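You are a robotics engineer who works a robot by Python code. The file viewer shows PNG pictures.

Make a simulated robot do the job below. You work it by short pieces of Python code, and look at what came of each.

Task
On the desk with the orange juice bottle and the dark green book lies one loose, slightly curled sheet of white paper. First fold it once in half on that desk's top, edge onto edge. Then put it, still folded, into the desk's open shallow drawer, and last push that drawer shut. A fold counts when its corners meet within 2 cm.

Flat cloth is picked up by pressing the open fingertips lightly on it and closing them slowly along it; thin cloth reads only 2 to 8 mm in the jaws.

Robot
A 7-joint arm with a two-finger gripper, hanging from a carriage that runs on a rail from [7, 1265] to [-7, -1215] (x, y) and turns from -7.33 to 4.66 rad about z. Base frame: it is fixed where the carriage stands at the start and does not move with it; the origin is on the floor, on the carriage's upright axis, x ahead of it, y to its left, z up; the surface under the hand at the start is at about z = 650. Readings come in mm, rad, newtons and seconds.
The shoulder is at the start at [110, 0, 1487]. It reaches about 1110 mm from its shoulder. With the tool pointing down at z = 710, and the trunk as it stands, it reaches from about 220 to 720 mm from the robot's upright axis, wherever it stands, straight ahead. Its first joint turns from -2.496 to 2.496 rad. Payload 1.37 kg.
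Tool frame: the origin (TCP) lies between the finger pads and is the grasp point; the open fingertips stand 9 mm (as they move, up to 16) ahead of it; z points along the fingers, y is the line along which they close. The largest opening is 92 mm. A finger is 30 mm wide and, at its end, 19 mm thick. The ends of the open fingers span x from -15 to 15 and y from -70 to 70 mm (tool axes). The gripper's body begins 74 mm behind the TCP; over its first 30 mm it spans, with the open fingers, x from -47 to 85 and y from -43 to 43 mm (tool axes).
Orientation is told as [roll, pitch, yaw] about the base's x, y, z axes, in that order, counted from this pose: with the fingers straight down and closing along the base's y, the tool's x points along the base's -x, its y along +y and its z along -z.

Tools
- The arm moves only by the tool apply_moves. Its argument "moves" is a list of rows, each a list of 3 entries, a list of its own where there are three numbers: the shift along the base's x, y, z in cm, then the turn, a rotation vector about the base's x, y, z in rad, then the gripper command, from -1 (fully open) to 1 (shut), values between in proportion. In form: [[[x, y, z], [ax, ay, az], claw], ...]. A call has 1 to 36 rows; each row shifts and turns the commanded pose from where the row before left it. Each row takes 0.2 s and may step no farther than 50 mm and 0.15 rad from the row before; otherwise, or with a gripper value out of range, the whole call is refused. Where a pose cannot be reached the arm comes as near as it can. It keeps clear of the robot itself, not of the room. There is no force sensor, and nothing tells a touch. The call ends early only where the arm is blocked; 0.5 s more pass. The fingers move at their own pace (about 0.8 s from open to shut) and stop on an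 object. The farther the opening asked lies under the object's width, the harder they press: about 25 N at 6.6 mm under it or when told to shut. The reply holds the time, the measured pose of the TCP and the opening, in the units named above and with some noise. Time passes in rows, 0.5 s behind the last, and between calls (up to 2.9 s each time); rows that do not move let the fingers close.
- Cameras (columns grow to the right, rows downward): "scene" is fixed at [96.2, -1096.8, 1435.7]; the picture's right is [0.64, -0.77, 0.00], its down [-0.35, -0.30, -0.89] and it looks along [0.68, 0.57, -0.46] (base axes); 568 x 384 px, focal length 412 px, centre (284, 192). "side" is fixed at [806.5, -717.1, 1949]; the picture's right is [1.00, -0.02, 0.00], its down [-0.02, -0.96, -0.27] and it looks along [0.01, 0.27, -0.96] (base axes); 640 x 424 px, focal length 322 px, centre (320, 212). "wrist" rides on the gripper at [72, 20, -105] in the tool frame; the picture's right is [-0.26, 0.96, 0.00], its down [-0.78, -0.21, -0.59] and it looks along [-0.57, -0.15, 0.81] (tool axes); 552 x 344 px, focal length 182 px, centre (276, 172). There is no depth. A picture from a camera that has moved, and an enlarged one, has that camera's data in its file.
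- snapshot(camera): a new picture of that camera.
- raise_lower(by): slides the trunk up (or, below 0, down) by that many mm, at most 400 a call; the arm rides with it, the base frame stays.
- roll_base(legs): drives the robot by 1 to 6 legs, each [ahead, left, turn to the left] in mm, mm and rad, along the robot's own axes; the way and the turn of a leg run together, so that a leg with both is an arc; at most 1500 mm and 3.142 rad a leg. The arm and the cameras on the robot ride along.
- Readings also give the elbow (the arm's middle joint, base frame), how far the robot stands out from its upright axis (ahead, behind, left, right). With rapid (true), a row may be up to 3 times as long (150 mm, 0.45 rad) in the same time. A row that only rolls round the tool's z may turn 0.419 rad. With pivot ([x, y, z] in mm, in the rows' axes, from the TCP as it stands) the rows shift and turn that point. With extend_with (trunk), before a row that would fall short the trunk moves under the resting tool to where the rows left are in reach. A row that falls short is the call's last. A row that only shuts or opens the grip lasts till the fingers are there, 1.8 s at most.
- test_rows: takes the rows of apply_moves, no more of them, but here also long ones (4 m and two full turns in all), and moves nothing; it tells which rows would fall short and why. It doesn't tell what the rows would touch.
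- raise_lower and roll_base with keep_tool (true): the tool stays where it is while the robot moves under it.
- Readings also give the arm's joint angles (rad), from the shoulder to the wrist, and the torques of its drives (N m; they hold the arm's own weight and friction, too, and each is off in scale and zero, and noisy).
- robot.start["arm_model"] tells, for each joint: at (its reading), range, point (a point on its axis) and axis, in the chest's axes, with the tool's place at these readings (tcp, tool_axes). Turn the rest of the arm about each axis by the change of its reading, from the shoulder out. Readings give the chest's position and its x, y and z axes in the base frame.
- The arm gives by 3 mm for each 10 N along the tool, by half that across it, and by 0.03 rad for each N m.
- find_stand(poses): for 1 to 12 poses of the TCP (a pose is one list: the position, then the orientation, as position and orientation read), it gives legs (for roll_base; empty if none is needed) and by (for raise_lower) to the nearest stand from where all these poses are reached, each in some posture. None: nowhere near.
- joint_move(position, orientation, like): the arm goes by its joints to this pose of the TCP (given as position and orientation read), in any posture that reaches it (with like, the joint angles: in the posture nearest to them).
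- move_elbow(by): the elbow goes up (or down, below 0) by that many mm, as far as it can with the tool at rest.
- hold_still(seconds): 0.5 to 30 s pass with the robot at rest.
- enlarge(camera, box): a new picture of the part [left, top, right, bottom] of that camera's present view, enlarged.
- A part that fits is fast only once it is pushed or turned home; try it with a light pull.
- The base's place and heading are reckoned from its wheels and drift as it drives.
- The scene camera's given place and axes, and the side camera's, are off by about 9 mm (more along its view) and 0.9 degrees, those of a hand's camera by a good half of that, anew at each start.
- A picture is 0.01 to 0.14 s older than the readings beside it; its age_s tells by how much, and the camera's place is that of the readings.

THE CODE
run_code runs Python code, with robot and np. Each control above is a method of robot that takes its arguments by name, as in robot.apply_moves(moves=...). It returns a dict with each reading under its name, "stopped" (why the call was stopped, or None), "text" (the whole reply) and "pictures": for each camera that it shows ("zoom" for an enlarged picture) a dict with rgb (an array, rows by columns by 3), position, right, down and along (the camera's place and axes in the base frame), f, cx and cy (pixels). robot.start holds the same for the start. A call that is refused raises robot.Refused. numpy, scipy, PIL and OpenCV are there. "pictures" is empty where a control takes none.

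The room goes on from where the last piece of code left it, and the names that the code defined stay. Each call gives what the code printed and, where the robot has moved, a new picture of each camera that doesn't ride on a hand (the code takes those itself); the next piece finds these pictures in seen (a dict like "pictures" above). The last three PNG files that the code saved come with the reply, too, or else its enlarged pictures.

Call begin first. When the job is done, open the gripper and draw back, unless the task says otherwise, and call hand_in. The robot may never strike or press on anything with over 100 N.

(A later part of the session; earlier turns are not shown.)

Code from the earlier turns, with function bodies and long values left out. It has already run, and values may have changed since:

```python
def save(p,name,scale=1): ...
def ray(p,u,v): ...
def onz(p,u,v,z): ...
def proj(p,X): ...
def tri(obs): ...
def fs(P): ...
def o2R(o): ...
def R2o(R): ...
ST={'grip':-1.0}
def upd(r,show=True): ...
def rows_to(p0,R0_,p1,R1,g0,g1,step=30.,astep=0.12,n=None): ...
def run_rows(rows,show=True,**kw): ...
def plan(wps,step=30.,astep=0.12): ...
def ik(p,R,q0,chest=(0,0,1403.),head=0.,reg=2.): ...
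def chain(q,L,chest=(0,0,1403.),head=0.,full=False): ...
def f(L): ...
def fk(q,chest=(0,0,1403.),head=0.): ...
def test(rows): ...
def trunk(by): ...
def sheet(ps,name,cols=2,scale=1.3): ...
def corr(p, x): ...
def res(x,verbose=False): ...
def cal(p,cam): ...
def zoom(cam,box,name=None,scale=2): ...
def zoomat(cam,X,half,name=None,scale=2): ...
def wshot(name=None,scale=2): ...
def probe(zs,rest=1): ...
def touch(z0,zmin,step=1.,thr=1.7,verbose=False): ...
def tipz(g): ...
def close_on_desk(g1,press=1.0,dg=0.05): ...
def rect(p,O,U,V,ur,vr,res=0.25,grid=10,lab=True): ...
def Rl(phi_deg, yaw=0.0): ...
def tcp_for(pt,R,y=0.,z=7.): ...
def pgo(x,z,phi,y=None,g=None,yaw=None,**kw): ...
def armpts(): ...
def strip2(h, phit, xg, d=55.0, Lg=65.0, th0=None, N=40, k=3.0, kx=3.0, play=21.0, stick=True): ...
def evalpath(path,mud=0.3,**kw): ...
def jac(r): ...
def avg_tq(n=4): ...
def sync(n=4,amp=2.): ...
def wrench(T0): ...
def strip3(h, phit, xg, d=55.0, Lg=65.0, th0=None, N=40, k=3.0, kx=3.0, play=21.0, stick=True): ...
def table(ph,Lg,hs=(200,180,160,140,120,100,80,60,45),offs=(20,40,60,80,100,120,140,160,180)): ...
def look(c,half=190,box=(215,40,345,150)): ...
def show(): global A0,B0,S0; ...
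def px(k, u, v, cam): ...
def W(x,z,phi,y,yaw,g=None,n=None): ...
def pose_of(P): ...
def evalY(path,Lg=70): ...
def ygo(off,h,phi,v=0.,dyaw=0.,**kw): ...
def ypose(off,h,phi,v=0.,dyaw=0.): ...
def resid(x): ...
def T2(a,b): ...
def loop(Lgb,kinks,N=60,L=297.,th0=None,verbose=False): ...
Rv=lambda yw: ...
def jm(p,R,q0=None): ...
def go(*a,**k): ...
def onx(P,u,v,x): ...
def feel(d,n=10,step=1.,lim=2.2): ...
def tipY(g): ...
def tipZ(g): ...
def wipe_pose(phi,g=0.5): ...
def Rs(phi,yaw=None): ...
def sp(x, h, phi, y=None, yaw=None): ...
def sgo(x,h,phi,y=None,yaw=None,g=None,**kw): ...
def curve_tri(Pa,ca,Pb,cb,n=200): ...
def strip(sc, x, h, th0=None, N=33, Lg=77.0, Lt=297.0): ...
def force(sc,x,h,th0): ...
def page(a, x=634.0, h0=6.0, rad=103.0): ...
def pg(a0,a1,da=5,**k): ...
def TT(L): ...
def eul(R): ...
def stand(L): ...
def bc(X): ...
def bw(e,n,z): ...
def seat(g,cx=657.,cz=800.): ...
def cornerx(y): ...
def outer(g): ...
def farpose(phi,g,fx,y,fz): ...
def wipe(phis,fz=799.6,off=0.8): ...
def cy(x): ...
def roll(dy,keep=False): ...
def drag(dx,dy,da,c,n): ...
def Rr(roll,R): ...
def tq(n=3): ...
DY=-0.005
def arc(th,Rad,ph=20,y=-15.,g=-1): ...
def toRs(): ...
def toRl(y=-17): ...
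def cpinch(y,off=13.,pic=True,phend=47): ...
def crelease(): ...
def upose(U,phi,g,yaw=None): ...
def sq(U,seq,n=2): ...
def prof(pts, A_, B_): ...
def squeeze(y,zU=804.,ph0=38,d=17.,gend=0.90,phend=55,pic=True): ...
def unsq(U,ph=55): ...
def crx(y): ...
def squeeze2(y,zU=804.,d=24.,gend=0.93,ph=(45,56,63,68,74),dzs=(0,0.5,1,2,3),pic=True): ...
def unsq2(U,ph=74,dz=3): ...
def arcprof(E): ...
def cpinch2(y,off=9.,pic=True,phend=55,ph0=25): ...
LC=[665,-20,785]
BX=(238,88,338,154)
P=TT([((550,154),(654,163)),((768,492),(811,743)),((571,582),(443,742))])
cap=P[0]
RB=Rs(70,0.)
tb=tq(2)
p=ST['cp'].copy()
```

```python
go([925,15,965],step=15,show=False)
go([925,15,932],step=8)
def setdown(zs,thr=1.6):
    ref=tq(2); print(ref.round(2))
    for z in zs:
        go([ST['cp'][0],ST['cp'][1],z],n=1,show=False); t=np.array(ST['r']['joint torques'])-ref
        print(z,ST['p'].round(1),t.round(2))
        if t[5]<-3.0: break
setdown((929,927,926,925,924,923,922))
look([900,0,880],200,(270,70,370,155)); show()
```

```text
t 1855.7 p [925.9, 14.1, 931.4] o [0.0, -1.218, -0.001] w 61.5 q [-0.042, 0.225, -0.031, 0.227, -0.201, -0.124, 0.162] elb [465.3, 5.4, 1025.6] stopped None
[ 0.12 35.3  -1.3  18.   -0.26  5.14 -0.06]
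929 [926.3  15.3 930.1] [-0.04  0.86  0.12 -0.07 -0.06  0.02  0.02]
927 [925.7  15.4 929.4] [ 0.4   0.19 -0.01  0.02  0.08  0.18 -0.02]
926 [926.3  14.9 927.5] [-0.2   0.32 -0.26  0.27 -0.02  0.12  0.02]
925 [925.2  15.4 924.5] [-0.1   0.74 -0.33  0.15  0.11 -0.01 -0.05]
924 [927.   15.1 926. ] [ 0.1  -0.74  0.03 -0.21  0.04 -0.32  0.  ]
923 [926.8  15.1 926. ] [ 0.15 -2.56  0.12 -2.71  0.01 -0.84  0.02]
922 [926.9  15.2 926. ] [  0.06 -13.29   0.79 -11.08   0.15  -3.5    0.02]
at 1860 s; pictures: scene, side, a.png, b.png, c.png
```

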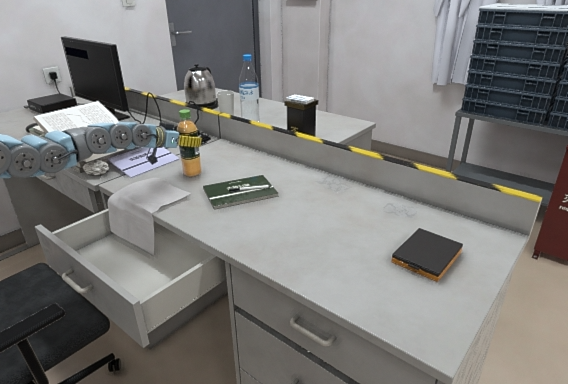

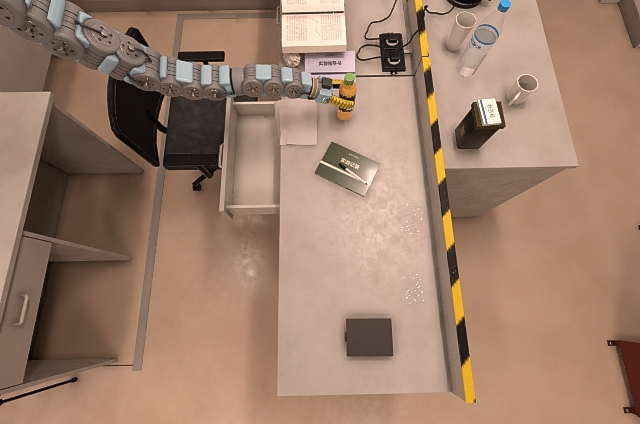

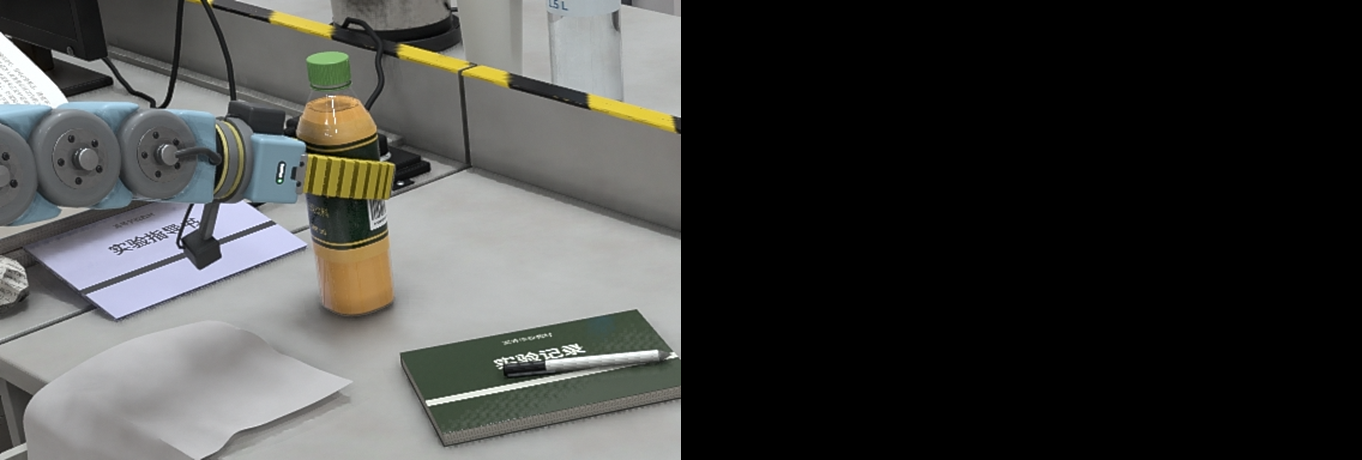

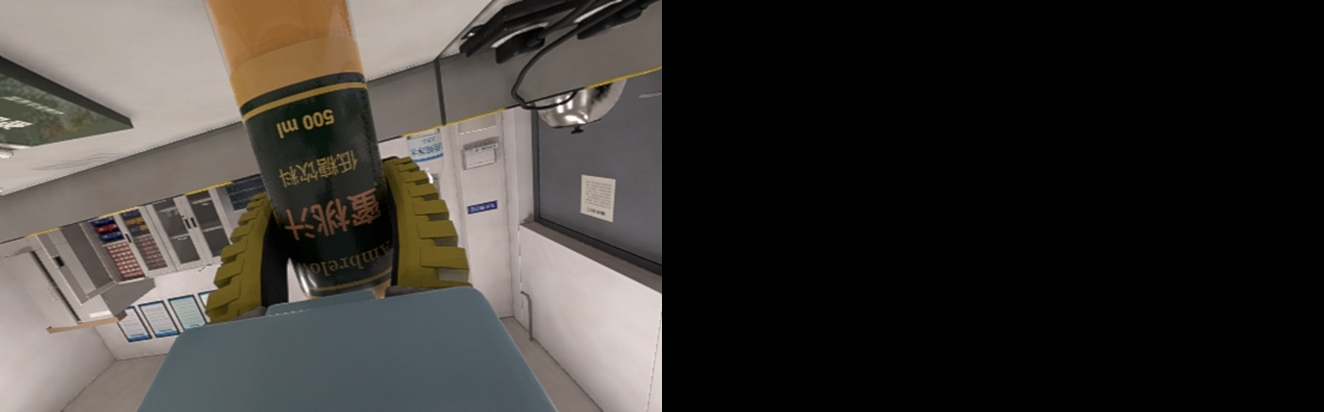

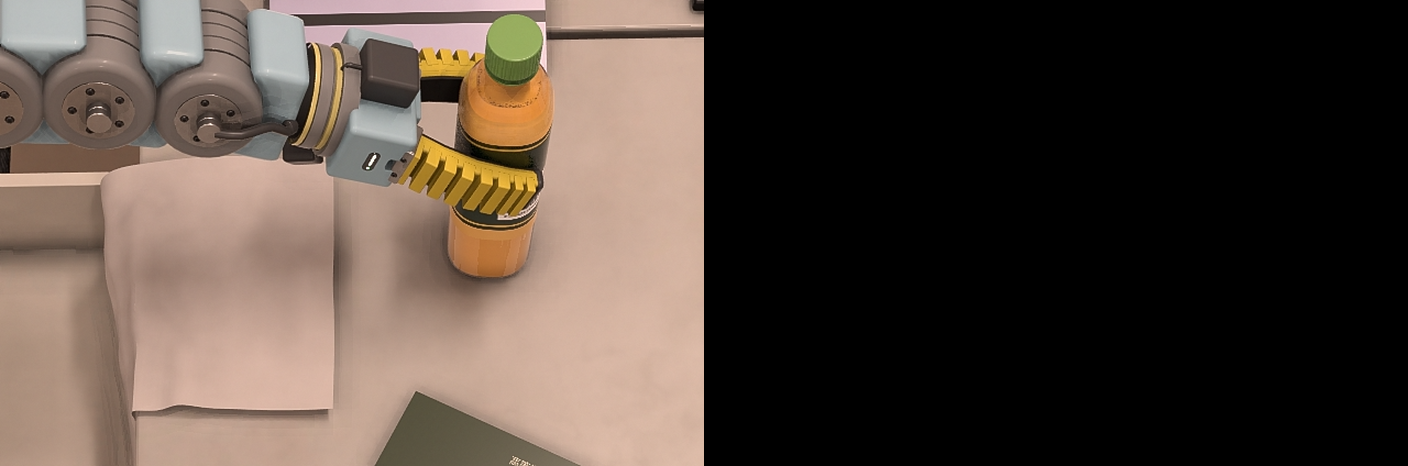

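```python
for g in (-0.3,-0.55,-1): go(None,g=g,n=2,show=False)
go(ST['cp']+[-110,0,12],step=15,show=False)
go([640,-17,970],Rs(58,DY),show=False)
trunk(75)
toRl(-45)
z1=zoomat('scene',[700,-20,780],190,'z1.png'); z2=zoom('side',(250,80,350,160),'z2.png')
```

```text
t 1869.3 p [640.9, -16.9, 971.5] o [-0.002, -1.012, -0.004] w 91.7 q [-0.042, -0.056, 0.003, 0.559, -0.021, -0.351, 0.028] elb [212.4, -17.7, 1028.4] stopped None
[-0.1, -17.5, 1473.5] [-390.0, 191.0]
like [ 0.09 -0.12  0.03  0.62  0.11 -0.38  1.52] 0.01
t 1875.3 p [571.1, -45.3, 975.4] o [0.966, 0.0, -1.579] w 40.0 q [0.082, -0.119, 0.003, 0.618, 0.093, -0.384, 1.485] elb [149.5, -25.5, 1034.5] stopped None
sync [-1.025 -0.025 -0.425] [0.303 0.602 0.205] [0. 0. 0.]
at 1877 s; pictures: scene, side, z1.png, z2.png
```

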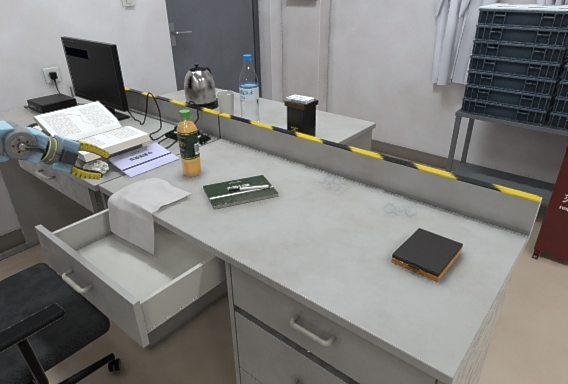

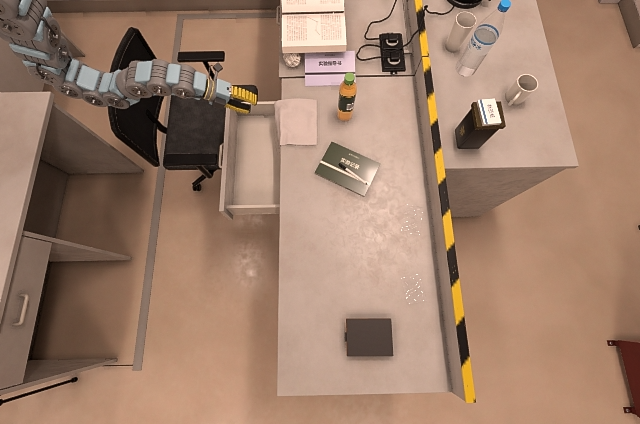

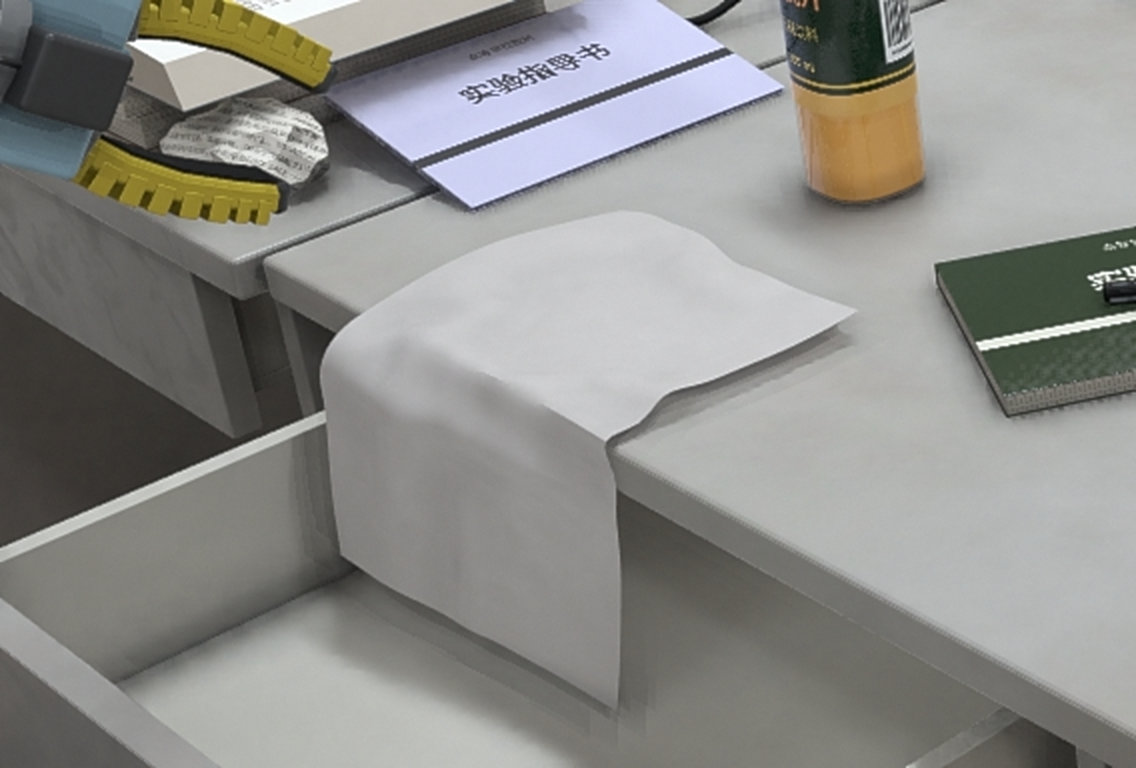

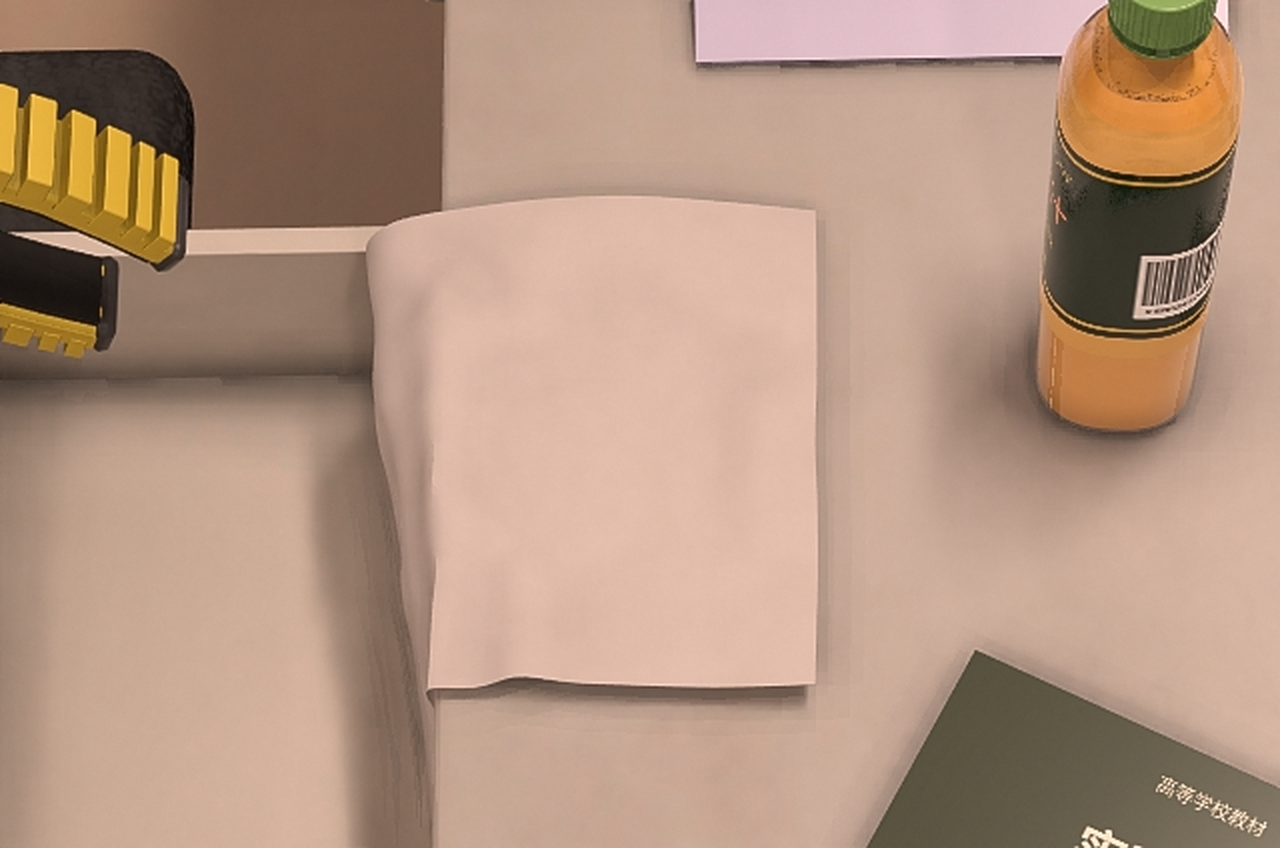

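```python
go([600,-15,880],Rl(30,DY),g=0.36,show=False)
def cpinch3(y,off=11.,pic=True,phend=52,ph0=24):
    VXl=cornerx(y)-0.5
    g0=-0.1
    go(*farpose(ph0,g0,VXl+off,y,850),g=g0,show=False)
    go(*farpose(ph0,g0,VXl+off,y,818),step=12,show=False)
    t0=np.array(ST['r']['joint torques'])
    wps=[(*farpose(ph0,g0,VXl+off,y,fz),g0,1) for fz in (812,807,803,800.5,799.8)]
    for ph,g in zip(np.linspace(ph0,phend,9)[1:],(0.05,0.2,0.33,0.33,0.45,0.45,0.57,0.57)):
        wps.append((*farpose(ph,g,VXl+off,y,799.8),g,1))
    rows=plan(wps); t=test(rows)
    if not t.startswith('every'): print(t); raise RuntimeError
    ST['bad']=False; run_rows(rows); print((np.array(ST['r']['joint torques'])-t0).round(2),ST['cp'].round(1))
    if ST['bad']: raise RuntimeError
    if pic: look(LC,150,BX)
    wps=[(*farpose(ph,g,VXl+off,y,fz),g,1) for ph,g,fz in ((47,0.4,799.8),(41,0.2,799.8),(35,0.0,800),(32,-0.1,802),(30,-0.1,807),(28,-0.1,816),(26,-0.1,835),(24,-0.1,850))]
    run_rows(plan(wps),show=False)
cpinch3(-15)
look(LC,150,BX)
cpinch3(13)
look(LC,150,BX); show()
```

```text
t 1883.3 p [655.0, -15.4, 799.6] o [0.903, 0.001, -1.572] w 20.5 q [-0.014, -0.01, -0.016, 0.384, -0.019, -0.201, 1.553] elb [230.2, -13.0, 991.1] stopped None
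[ 0.21 -9.85 -0.52 -6.4  -0.07 -2.46  0.03] [654.4 -15.  798.2]
t 1891.0 p [655.8, 12.9, 799.6] o [0.901, -0.002, -1.572] w 19.9 q [-0.063, -0.009, -0.042, 0.382, -0.145, -0.201, 1.649] elb [234.8, 4.2, 991.7] stopped None
[-0.36 -8.81  0.01 -5.74 -0.03 -1.8   0.03] [654.6  13.  798.2]
at 1894 s; pictures: scene, side, a.png, b.png, c.png
```

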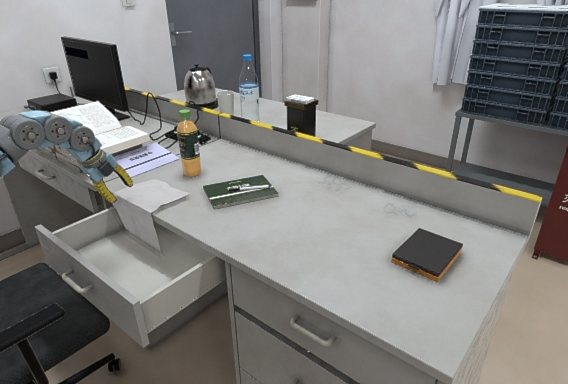

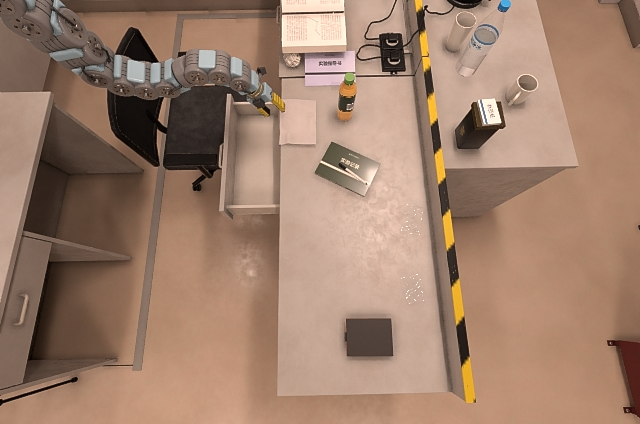

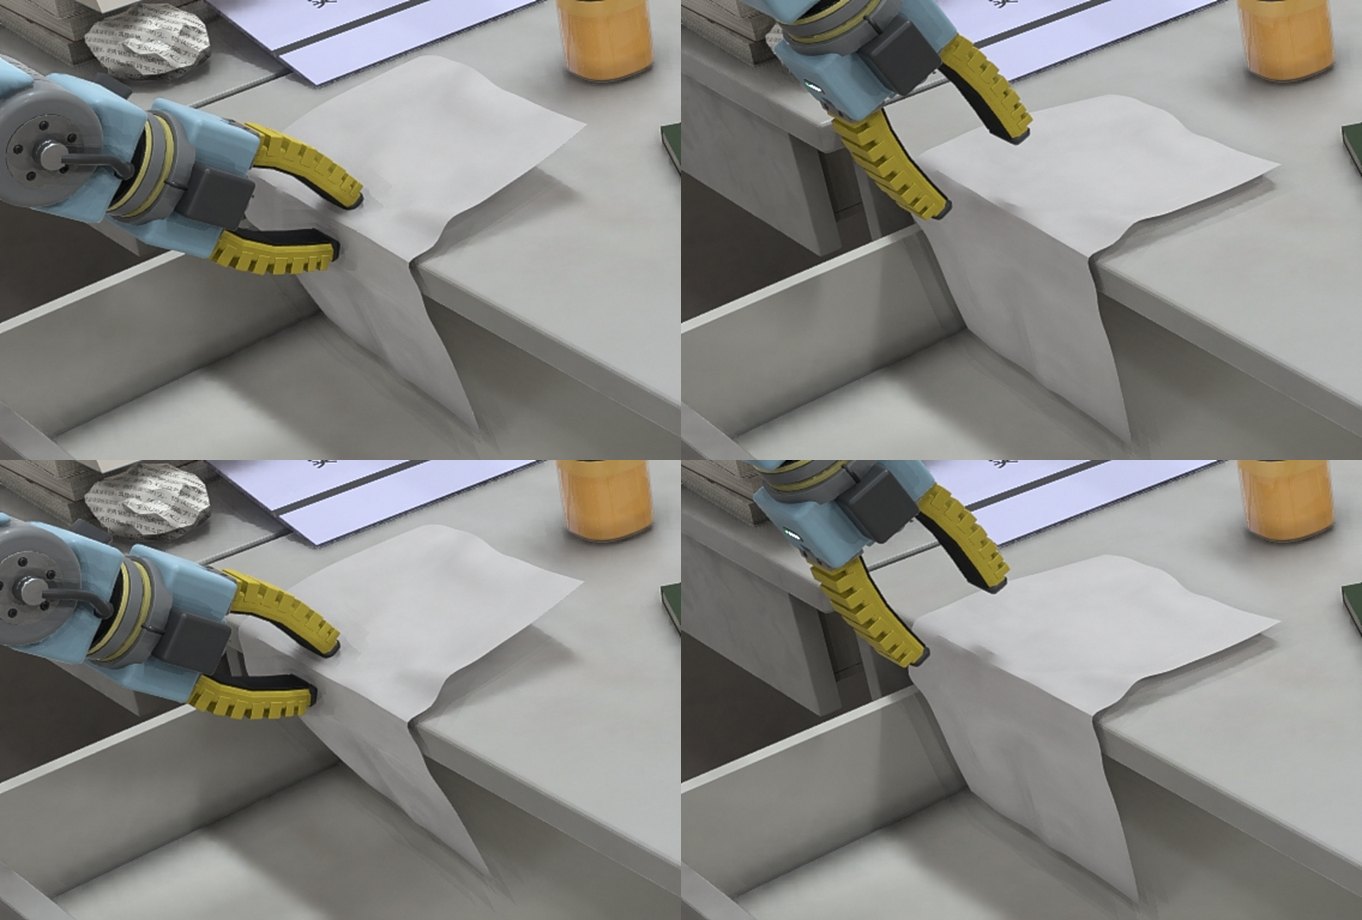

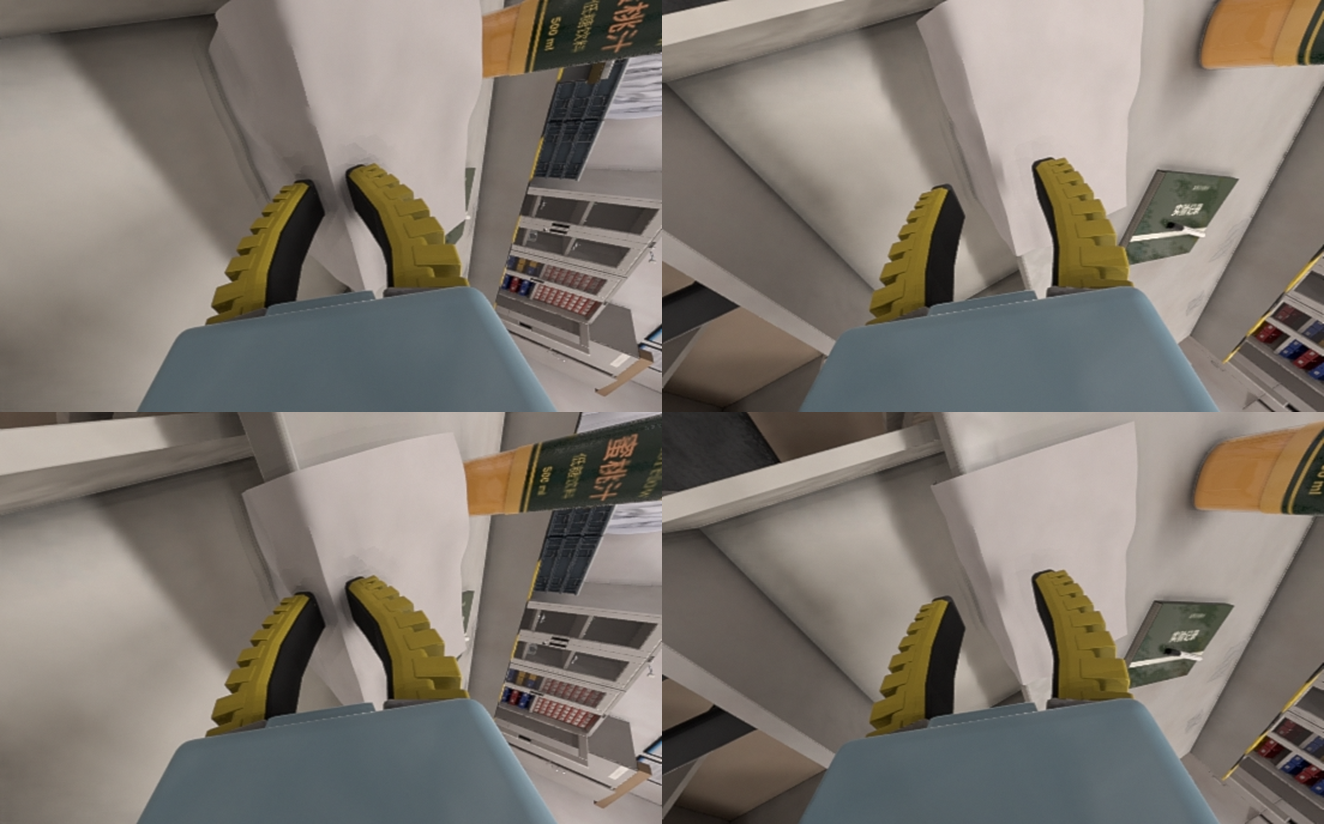

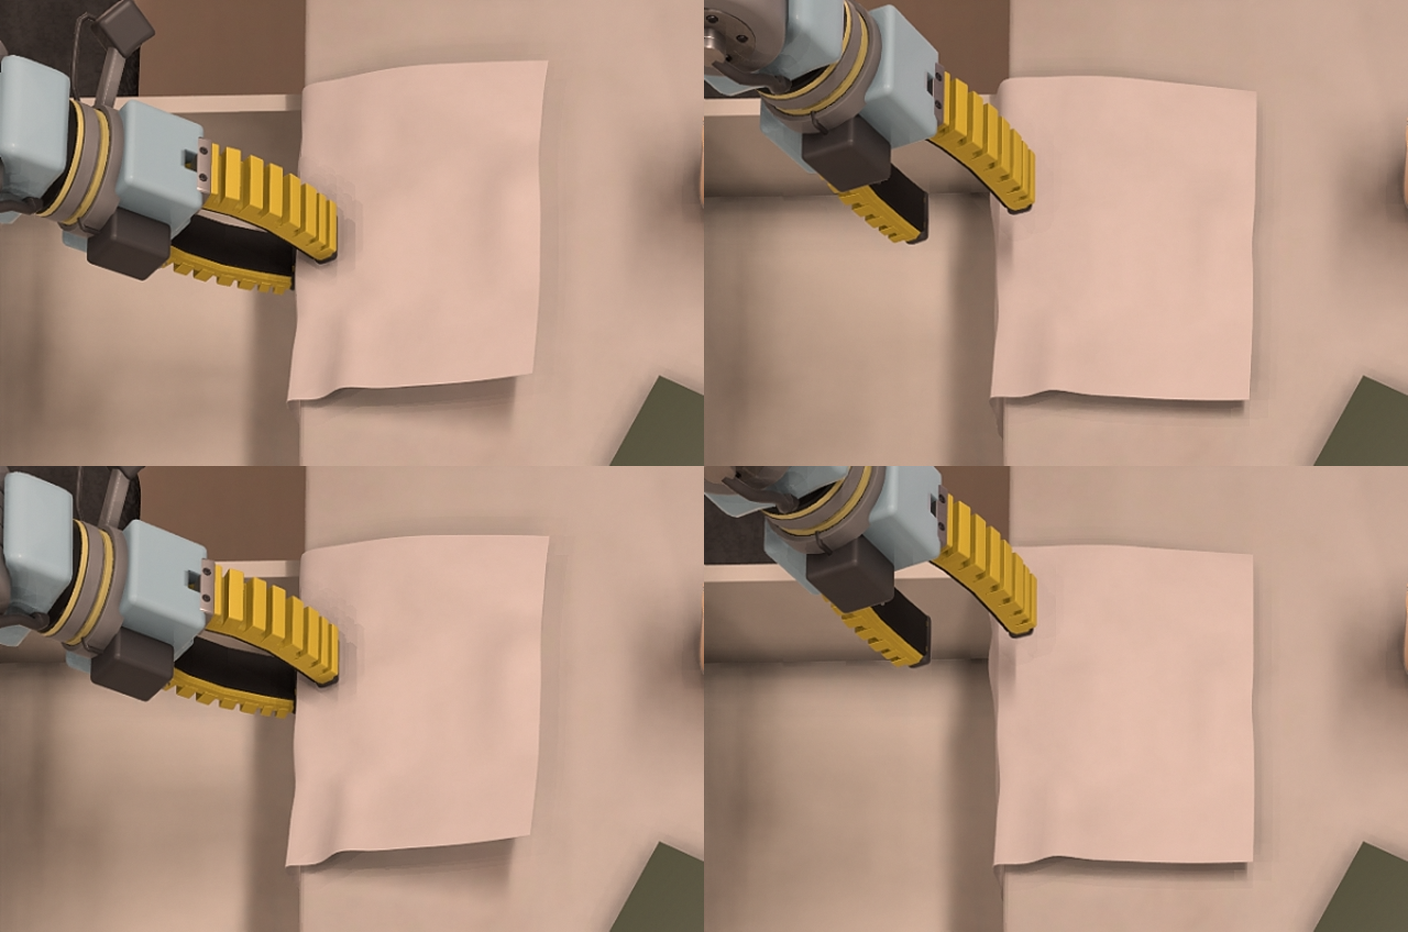

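```python
cpinch3(41)
look(LC,150,BX)
cpinch3(68)
go([600,40,900],show=False)
look(LC,150,BX); show()
z1=zoomat('scene',[700,-20,760],190,'z1.png'); z2=zoom('side',(250,80,350,160),'z2.png')
```

```text
t 1899.2 p [655.4, 40.2, 799.8] o [0.902, -0.003, -1.573] w 21.3 q [-0.119, -0.005, -0.063, 0.379, -0.272, -0.202, 1.754] elb [233.5, 22.3, 989.7] stopped None
[ 0.35 -8.72 -0.13 -6.57 -0.12 -2.32  0.07] [654.7  41.  798.2]
t 1906.3 p [656.0, 69.6, 798.9] o [0.906, -0.005, -1.575] w 21.5 q [-0.169, 0.0, -0.082, 0.37, -0.401, -0.199, 1.868] elb [234.8, 39.7, 993.0] stopped None
[-0.65 -7.31 -0.47 -4.89  0.01 -1.63 -0.01] [654.9  68.  798.2]
at 1910 s; pictures: scene, side, c.png, z1.png, z2.png
```

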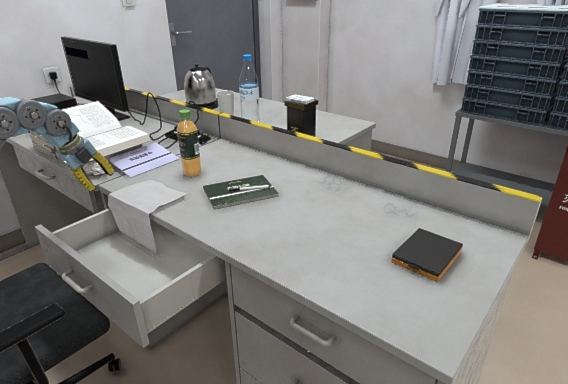

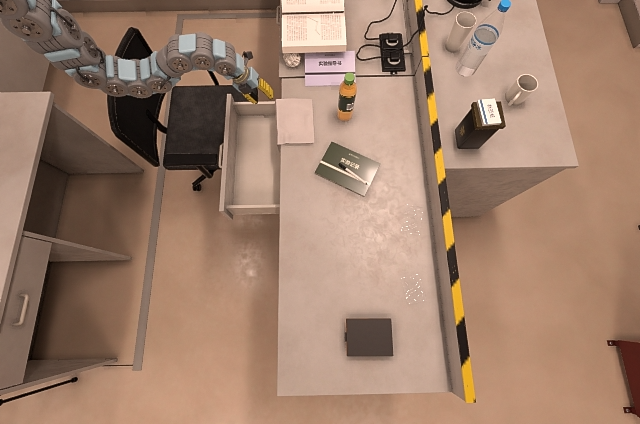

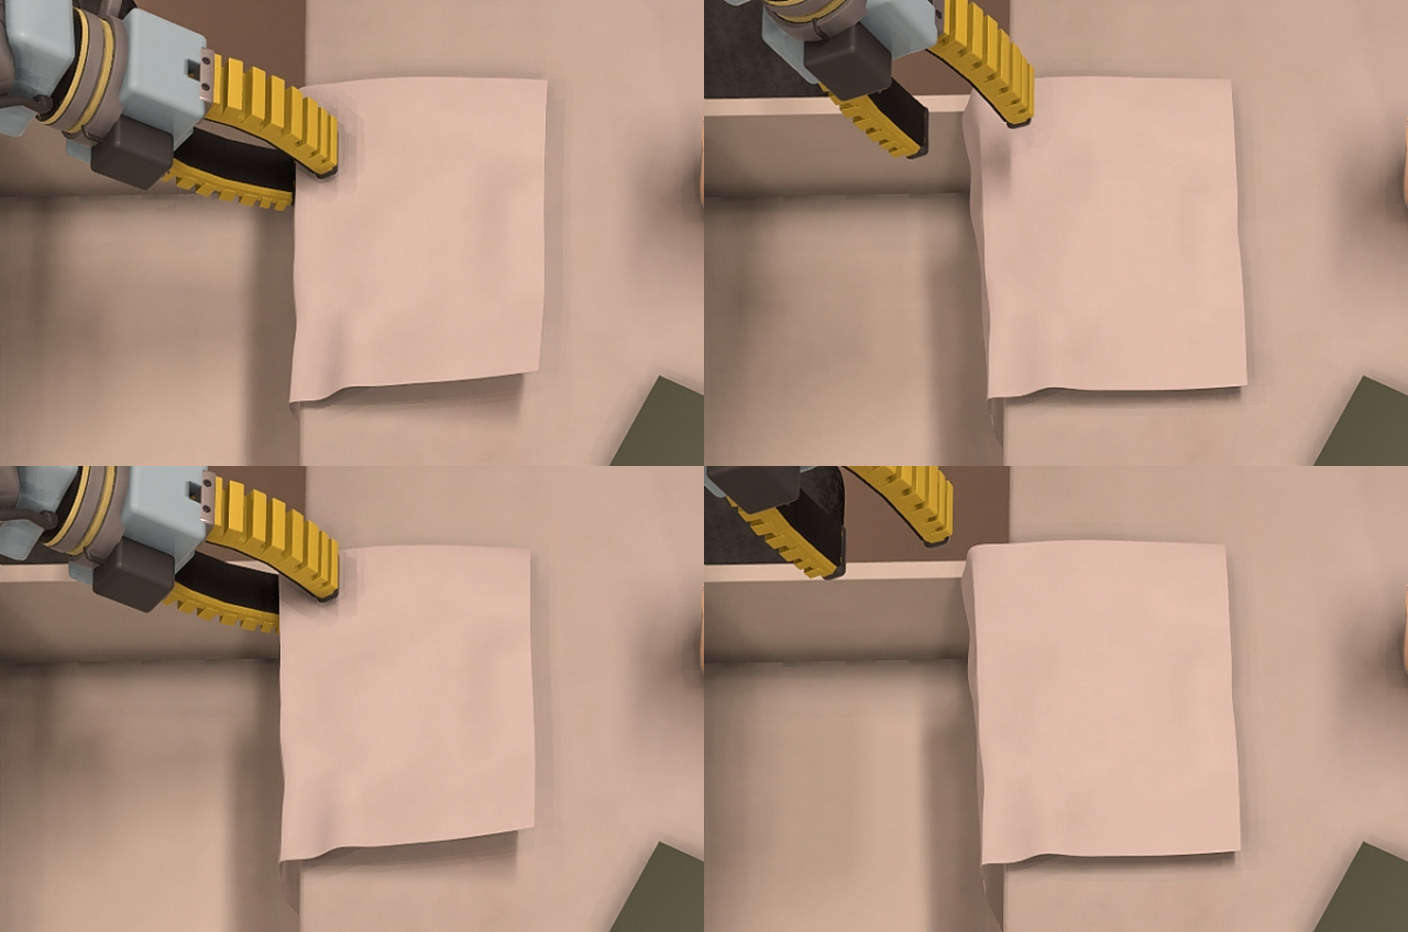

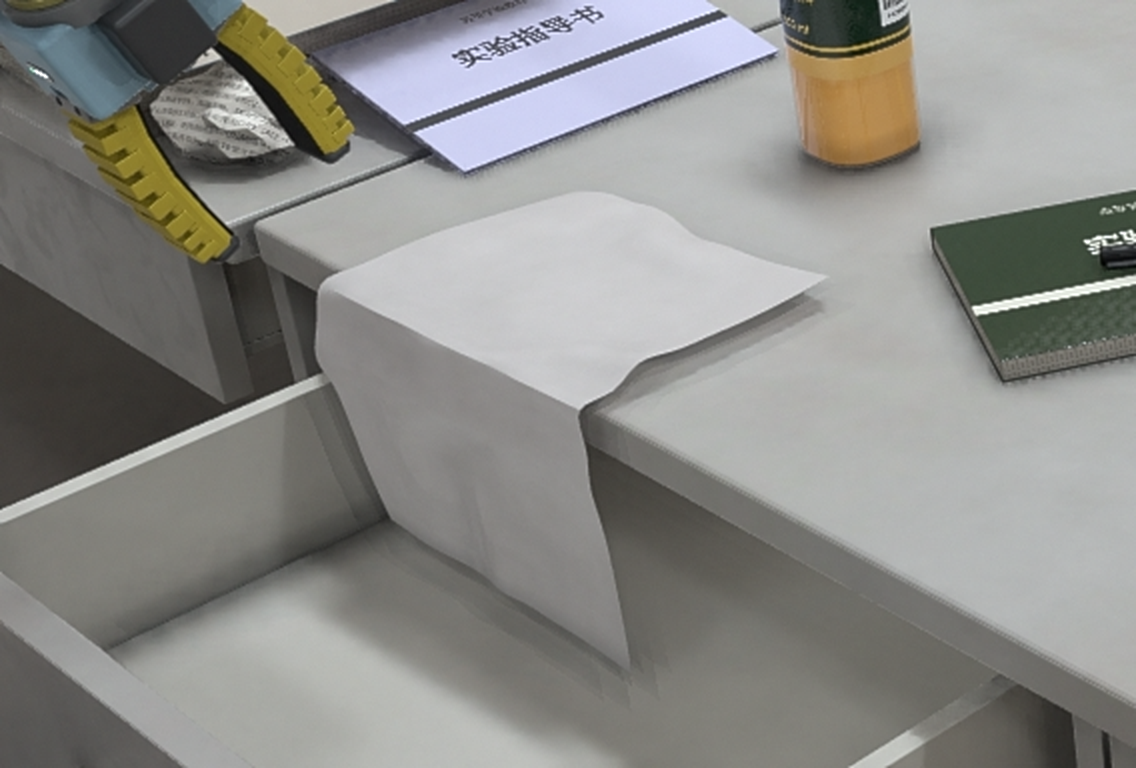

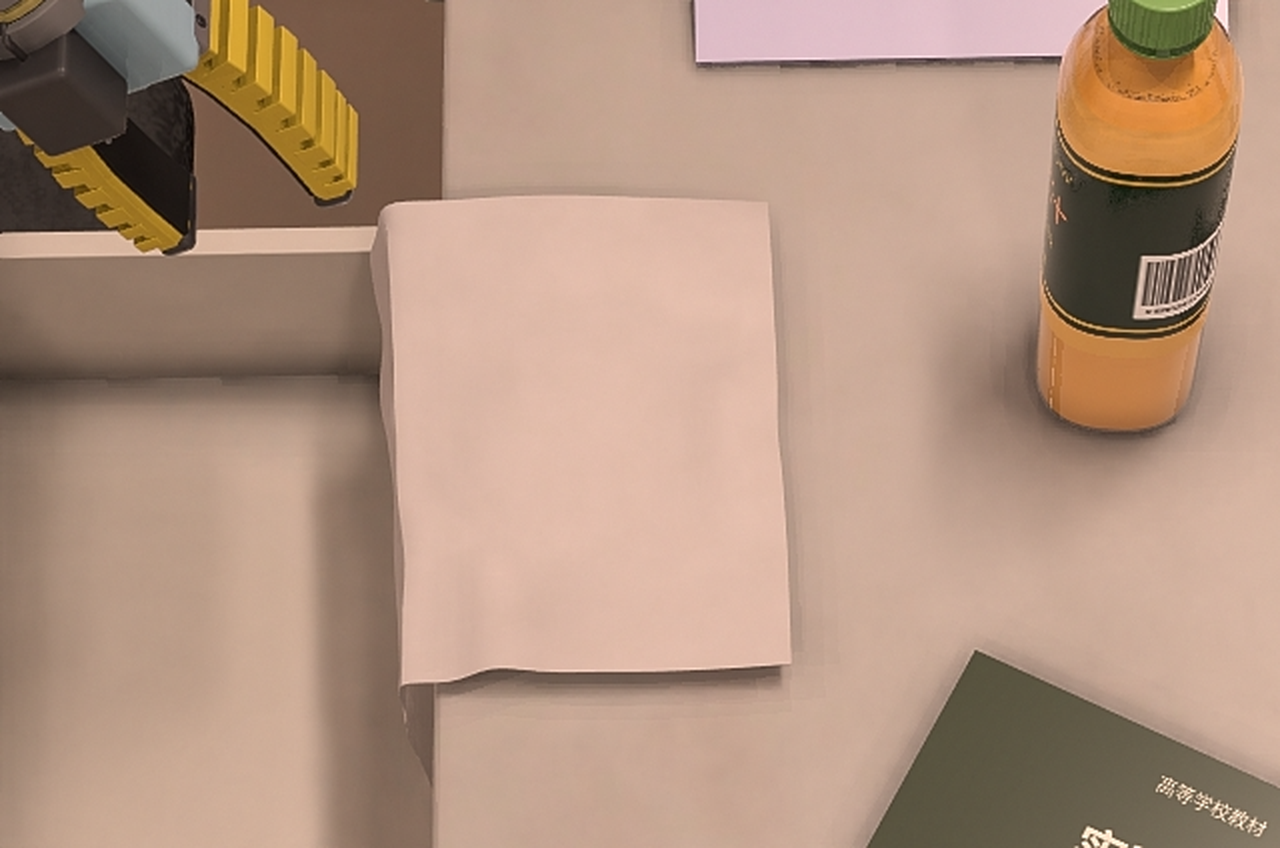

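```python
P=TT([((579,408),(402,685)),((826,276),(791,664)),((321,289),(390,207))])
print(onz(z2,768/2,202/2,805).round(1))
Y=-15.
def fp(ph,g,fx,fz,n=1,y=None): return (*farpose(ph,g,fx,Y if y is None else y,fz),g,n)
def runw(wps,show=False):
    rows=plan(wps); t=test(rows)
    if not t.startswith('every'): print(t); raise RuntimeError
    ST['bad']=False; run_rows(rows,show=show)
    if ST['bad']: raise RuntimeError
go(*farpose(30,-0.3,671,Y,860),g=-0.3,show=False)
go(*farpose(30,-0.3,671,Y,820),step=12,show=False)
t0=np.array(ST['r']['joint torques'])
runw([fp(30,-0.3,671,fz) for fz in (813,807,803,800.8,800.0)])
print((np.array(ST['r']['joint torques'])-t0).round(2))
look(LC,150,BX)
runw([fp(36,-0.15,670,800),fp(42,0.0,669,800),fp(48,0.15,667.5,800),fp(53,0.3,666,800),fp(57,0.42,664.5,800),fp(60,0.55,663,800)],True)
print((np.array(ST['r']['joint torques'])-t0).round(2))
look(LC,150,BX); show()
```

```text
[[ 648.7 -117.2  806.2    0.6]
 [ 792.8 -115.6  812.8    1.6]
 [ 641.3   90.2  801.7    0.8]]
[788.4  85.8 805. ]
[-0.32 -7.23 -0.16 -7.16 -0.04 -2.33  0.02]
t 1916.2 p [649.7, -13.3, 795.8] o [1.047, -0.004, -1.568] w 20.1 q [-0.016, -0.023, -0.017, 0.36, -0.028, -0.108, 1.557] elb [208.8, -16.5, 976.6] stopped None
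[ -1.13 -18.07  -0.55 -14.78   0.07  -5.62   0.01]
at 1917 s; pictures: scene, side, a.png, b.png, c.png
```

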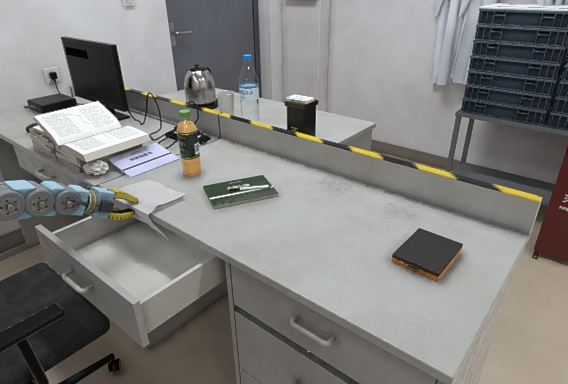

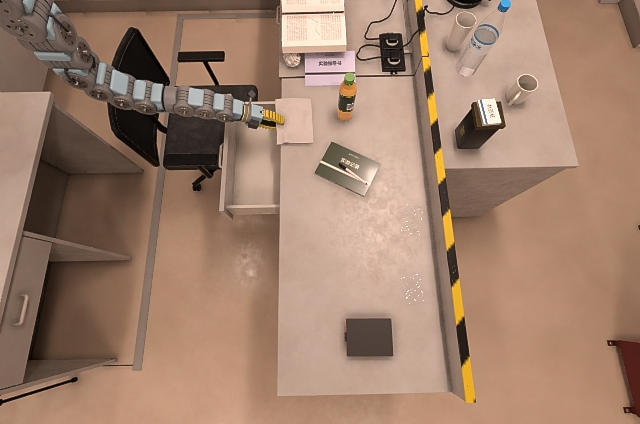

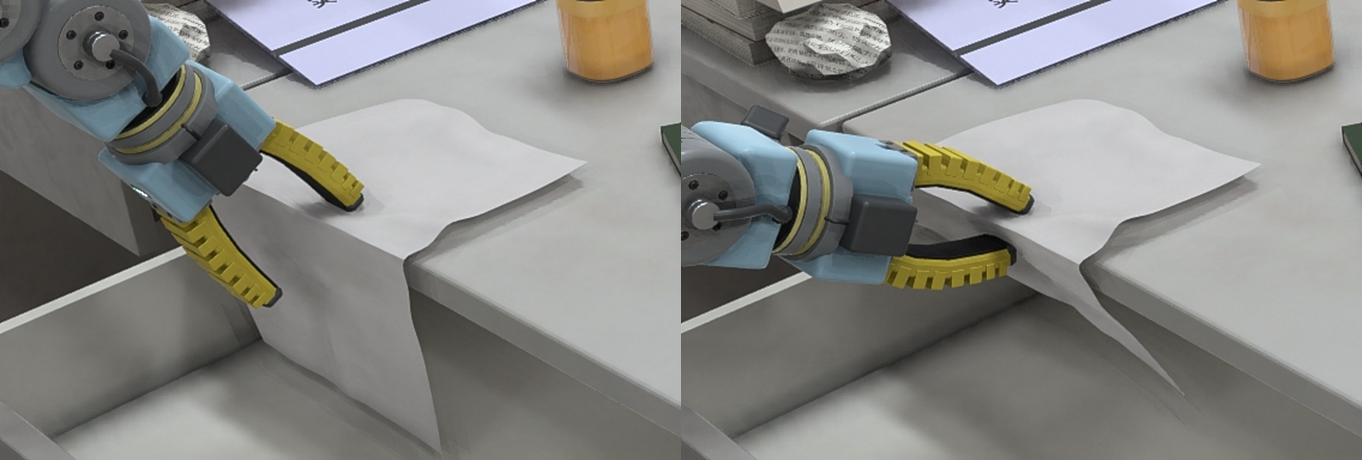

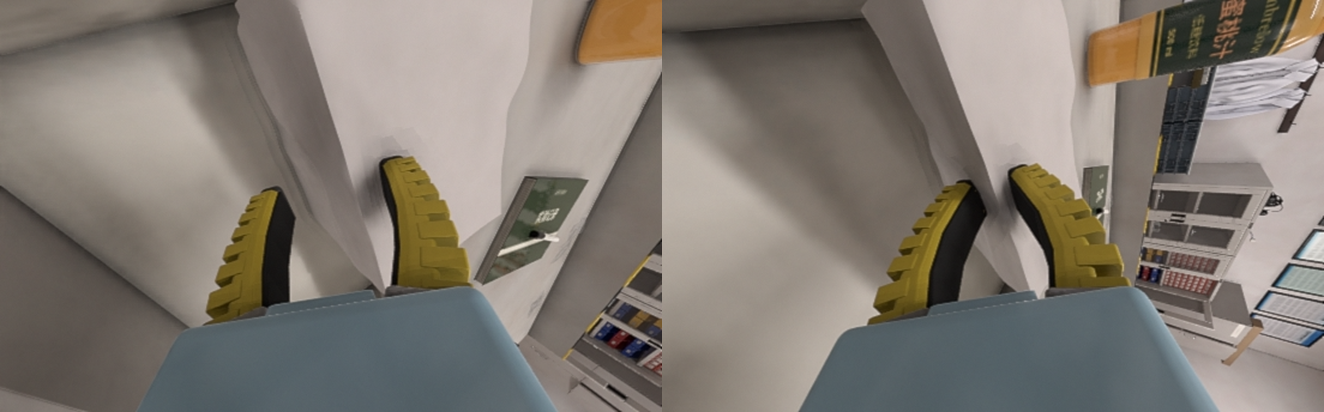

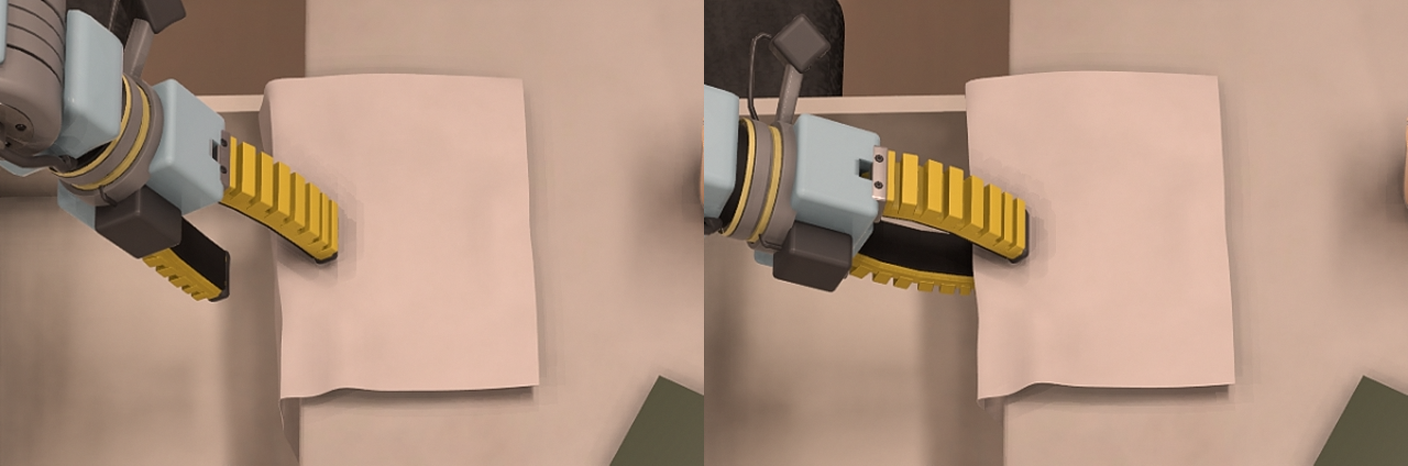

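```python
runw([fp(61,0.55,662,802.5),fp(62,0.66,657,804),fp(63,0.66,650,805),fp(64,0.78,640,807),fp(65,0.78,628,810),fp(66,0.9,615,813),fp(67,0.9,600,816)],True)
look([650,-20,800],150,BX); show()
```

```text
t 1918.9 p [590.9, -14.3, 815.1] o [1.165, -0.006, -1.574] w 4.0 q [-0.014, -0.084, -0.023, 0.396, -0.017, -0.056, 1.536] elb [141.5, -12.0, 973.6] stopped None
at 1919 s; pictures: scene, side, a.png, b.png, c.png
```

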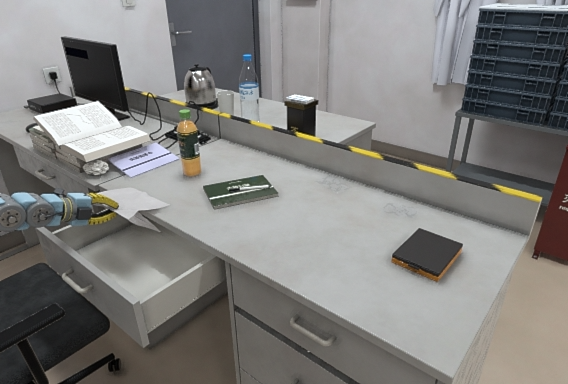

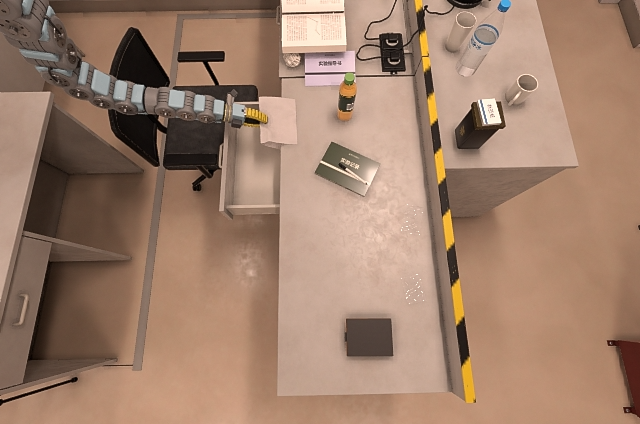

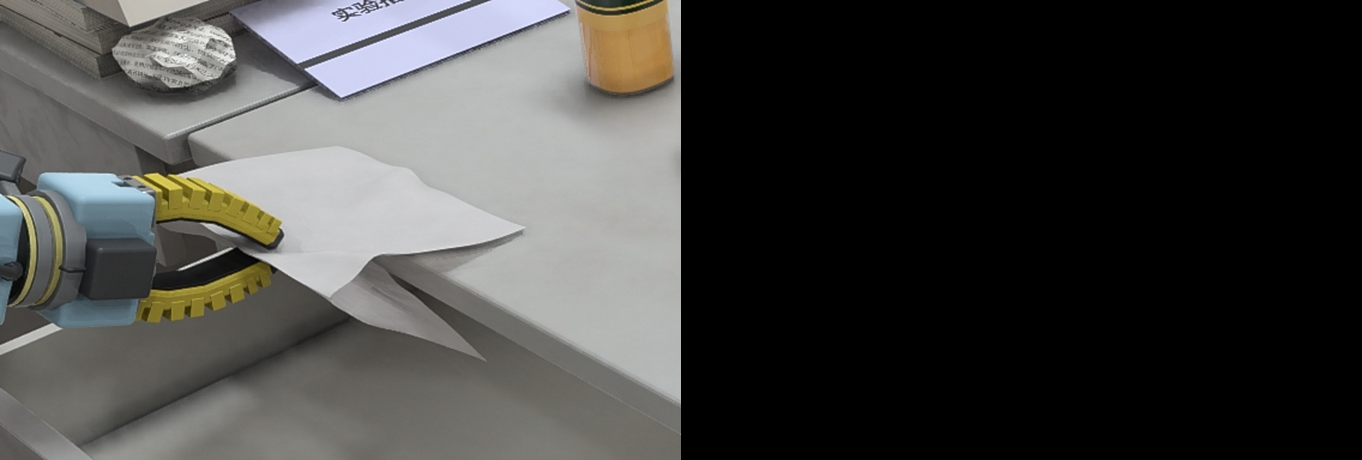

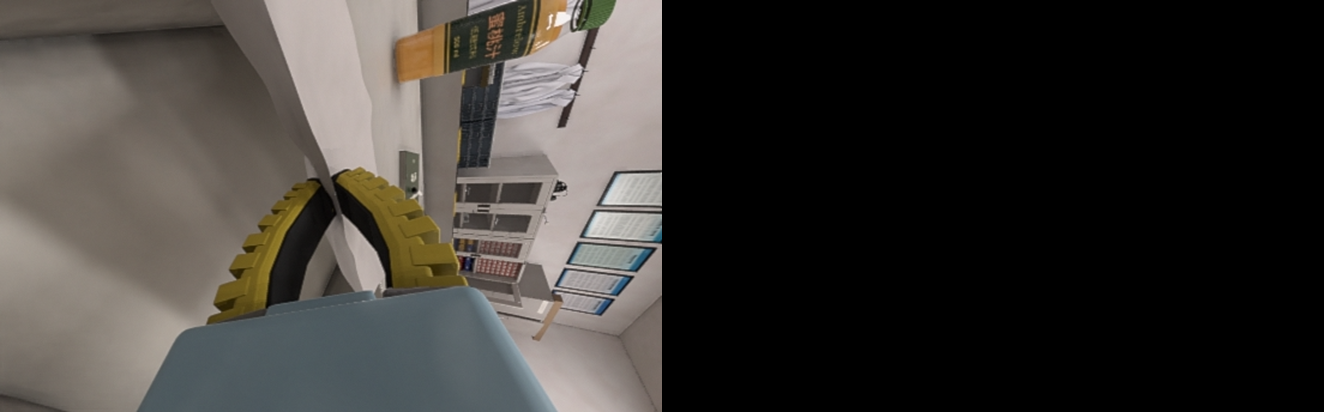

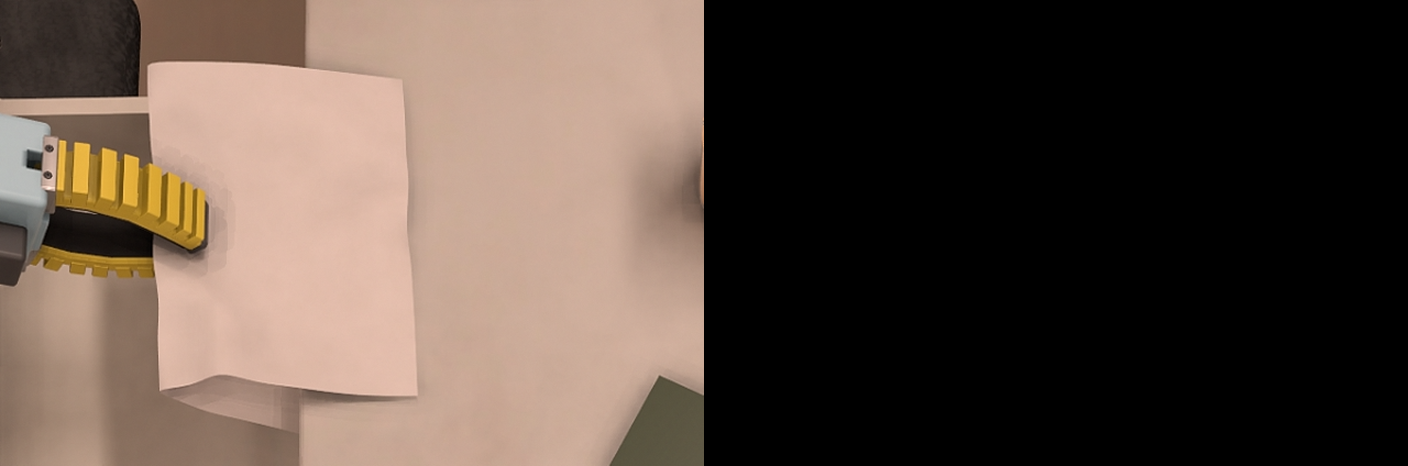

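```python
runw([fp(68,0.9,560,822,3),fp(70,0.9,525,830,3),fp(74,0.9,520,860,3),fp(80,0.9,520,900,3)],True)
look([560,-20,860],170,(215,70,315,150)); show()
z1=zoomat('scene',[570,-20,870],150,'z1.png'); z2=zoom('side',(215,70,315,150),'z2.png')
```

```text
t 1921.8 p [512.1, -14.8, 896.9] o [1.388, -0.005, -1.575] w 4.0 q [-0.033, -0.18, -0.017, 0.473, 0.026, 0.014, 1.508] elb [44.3, -13.3, 989.6] stopped None
at 1922 s; pictures: scene, side, c.png, z1.png, z2.png
```

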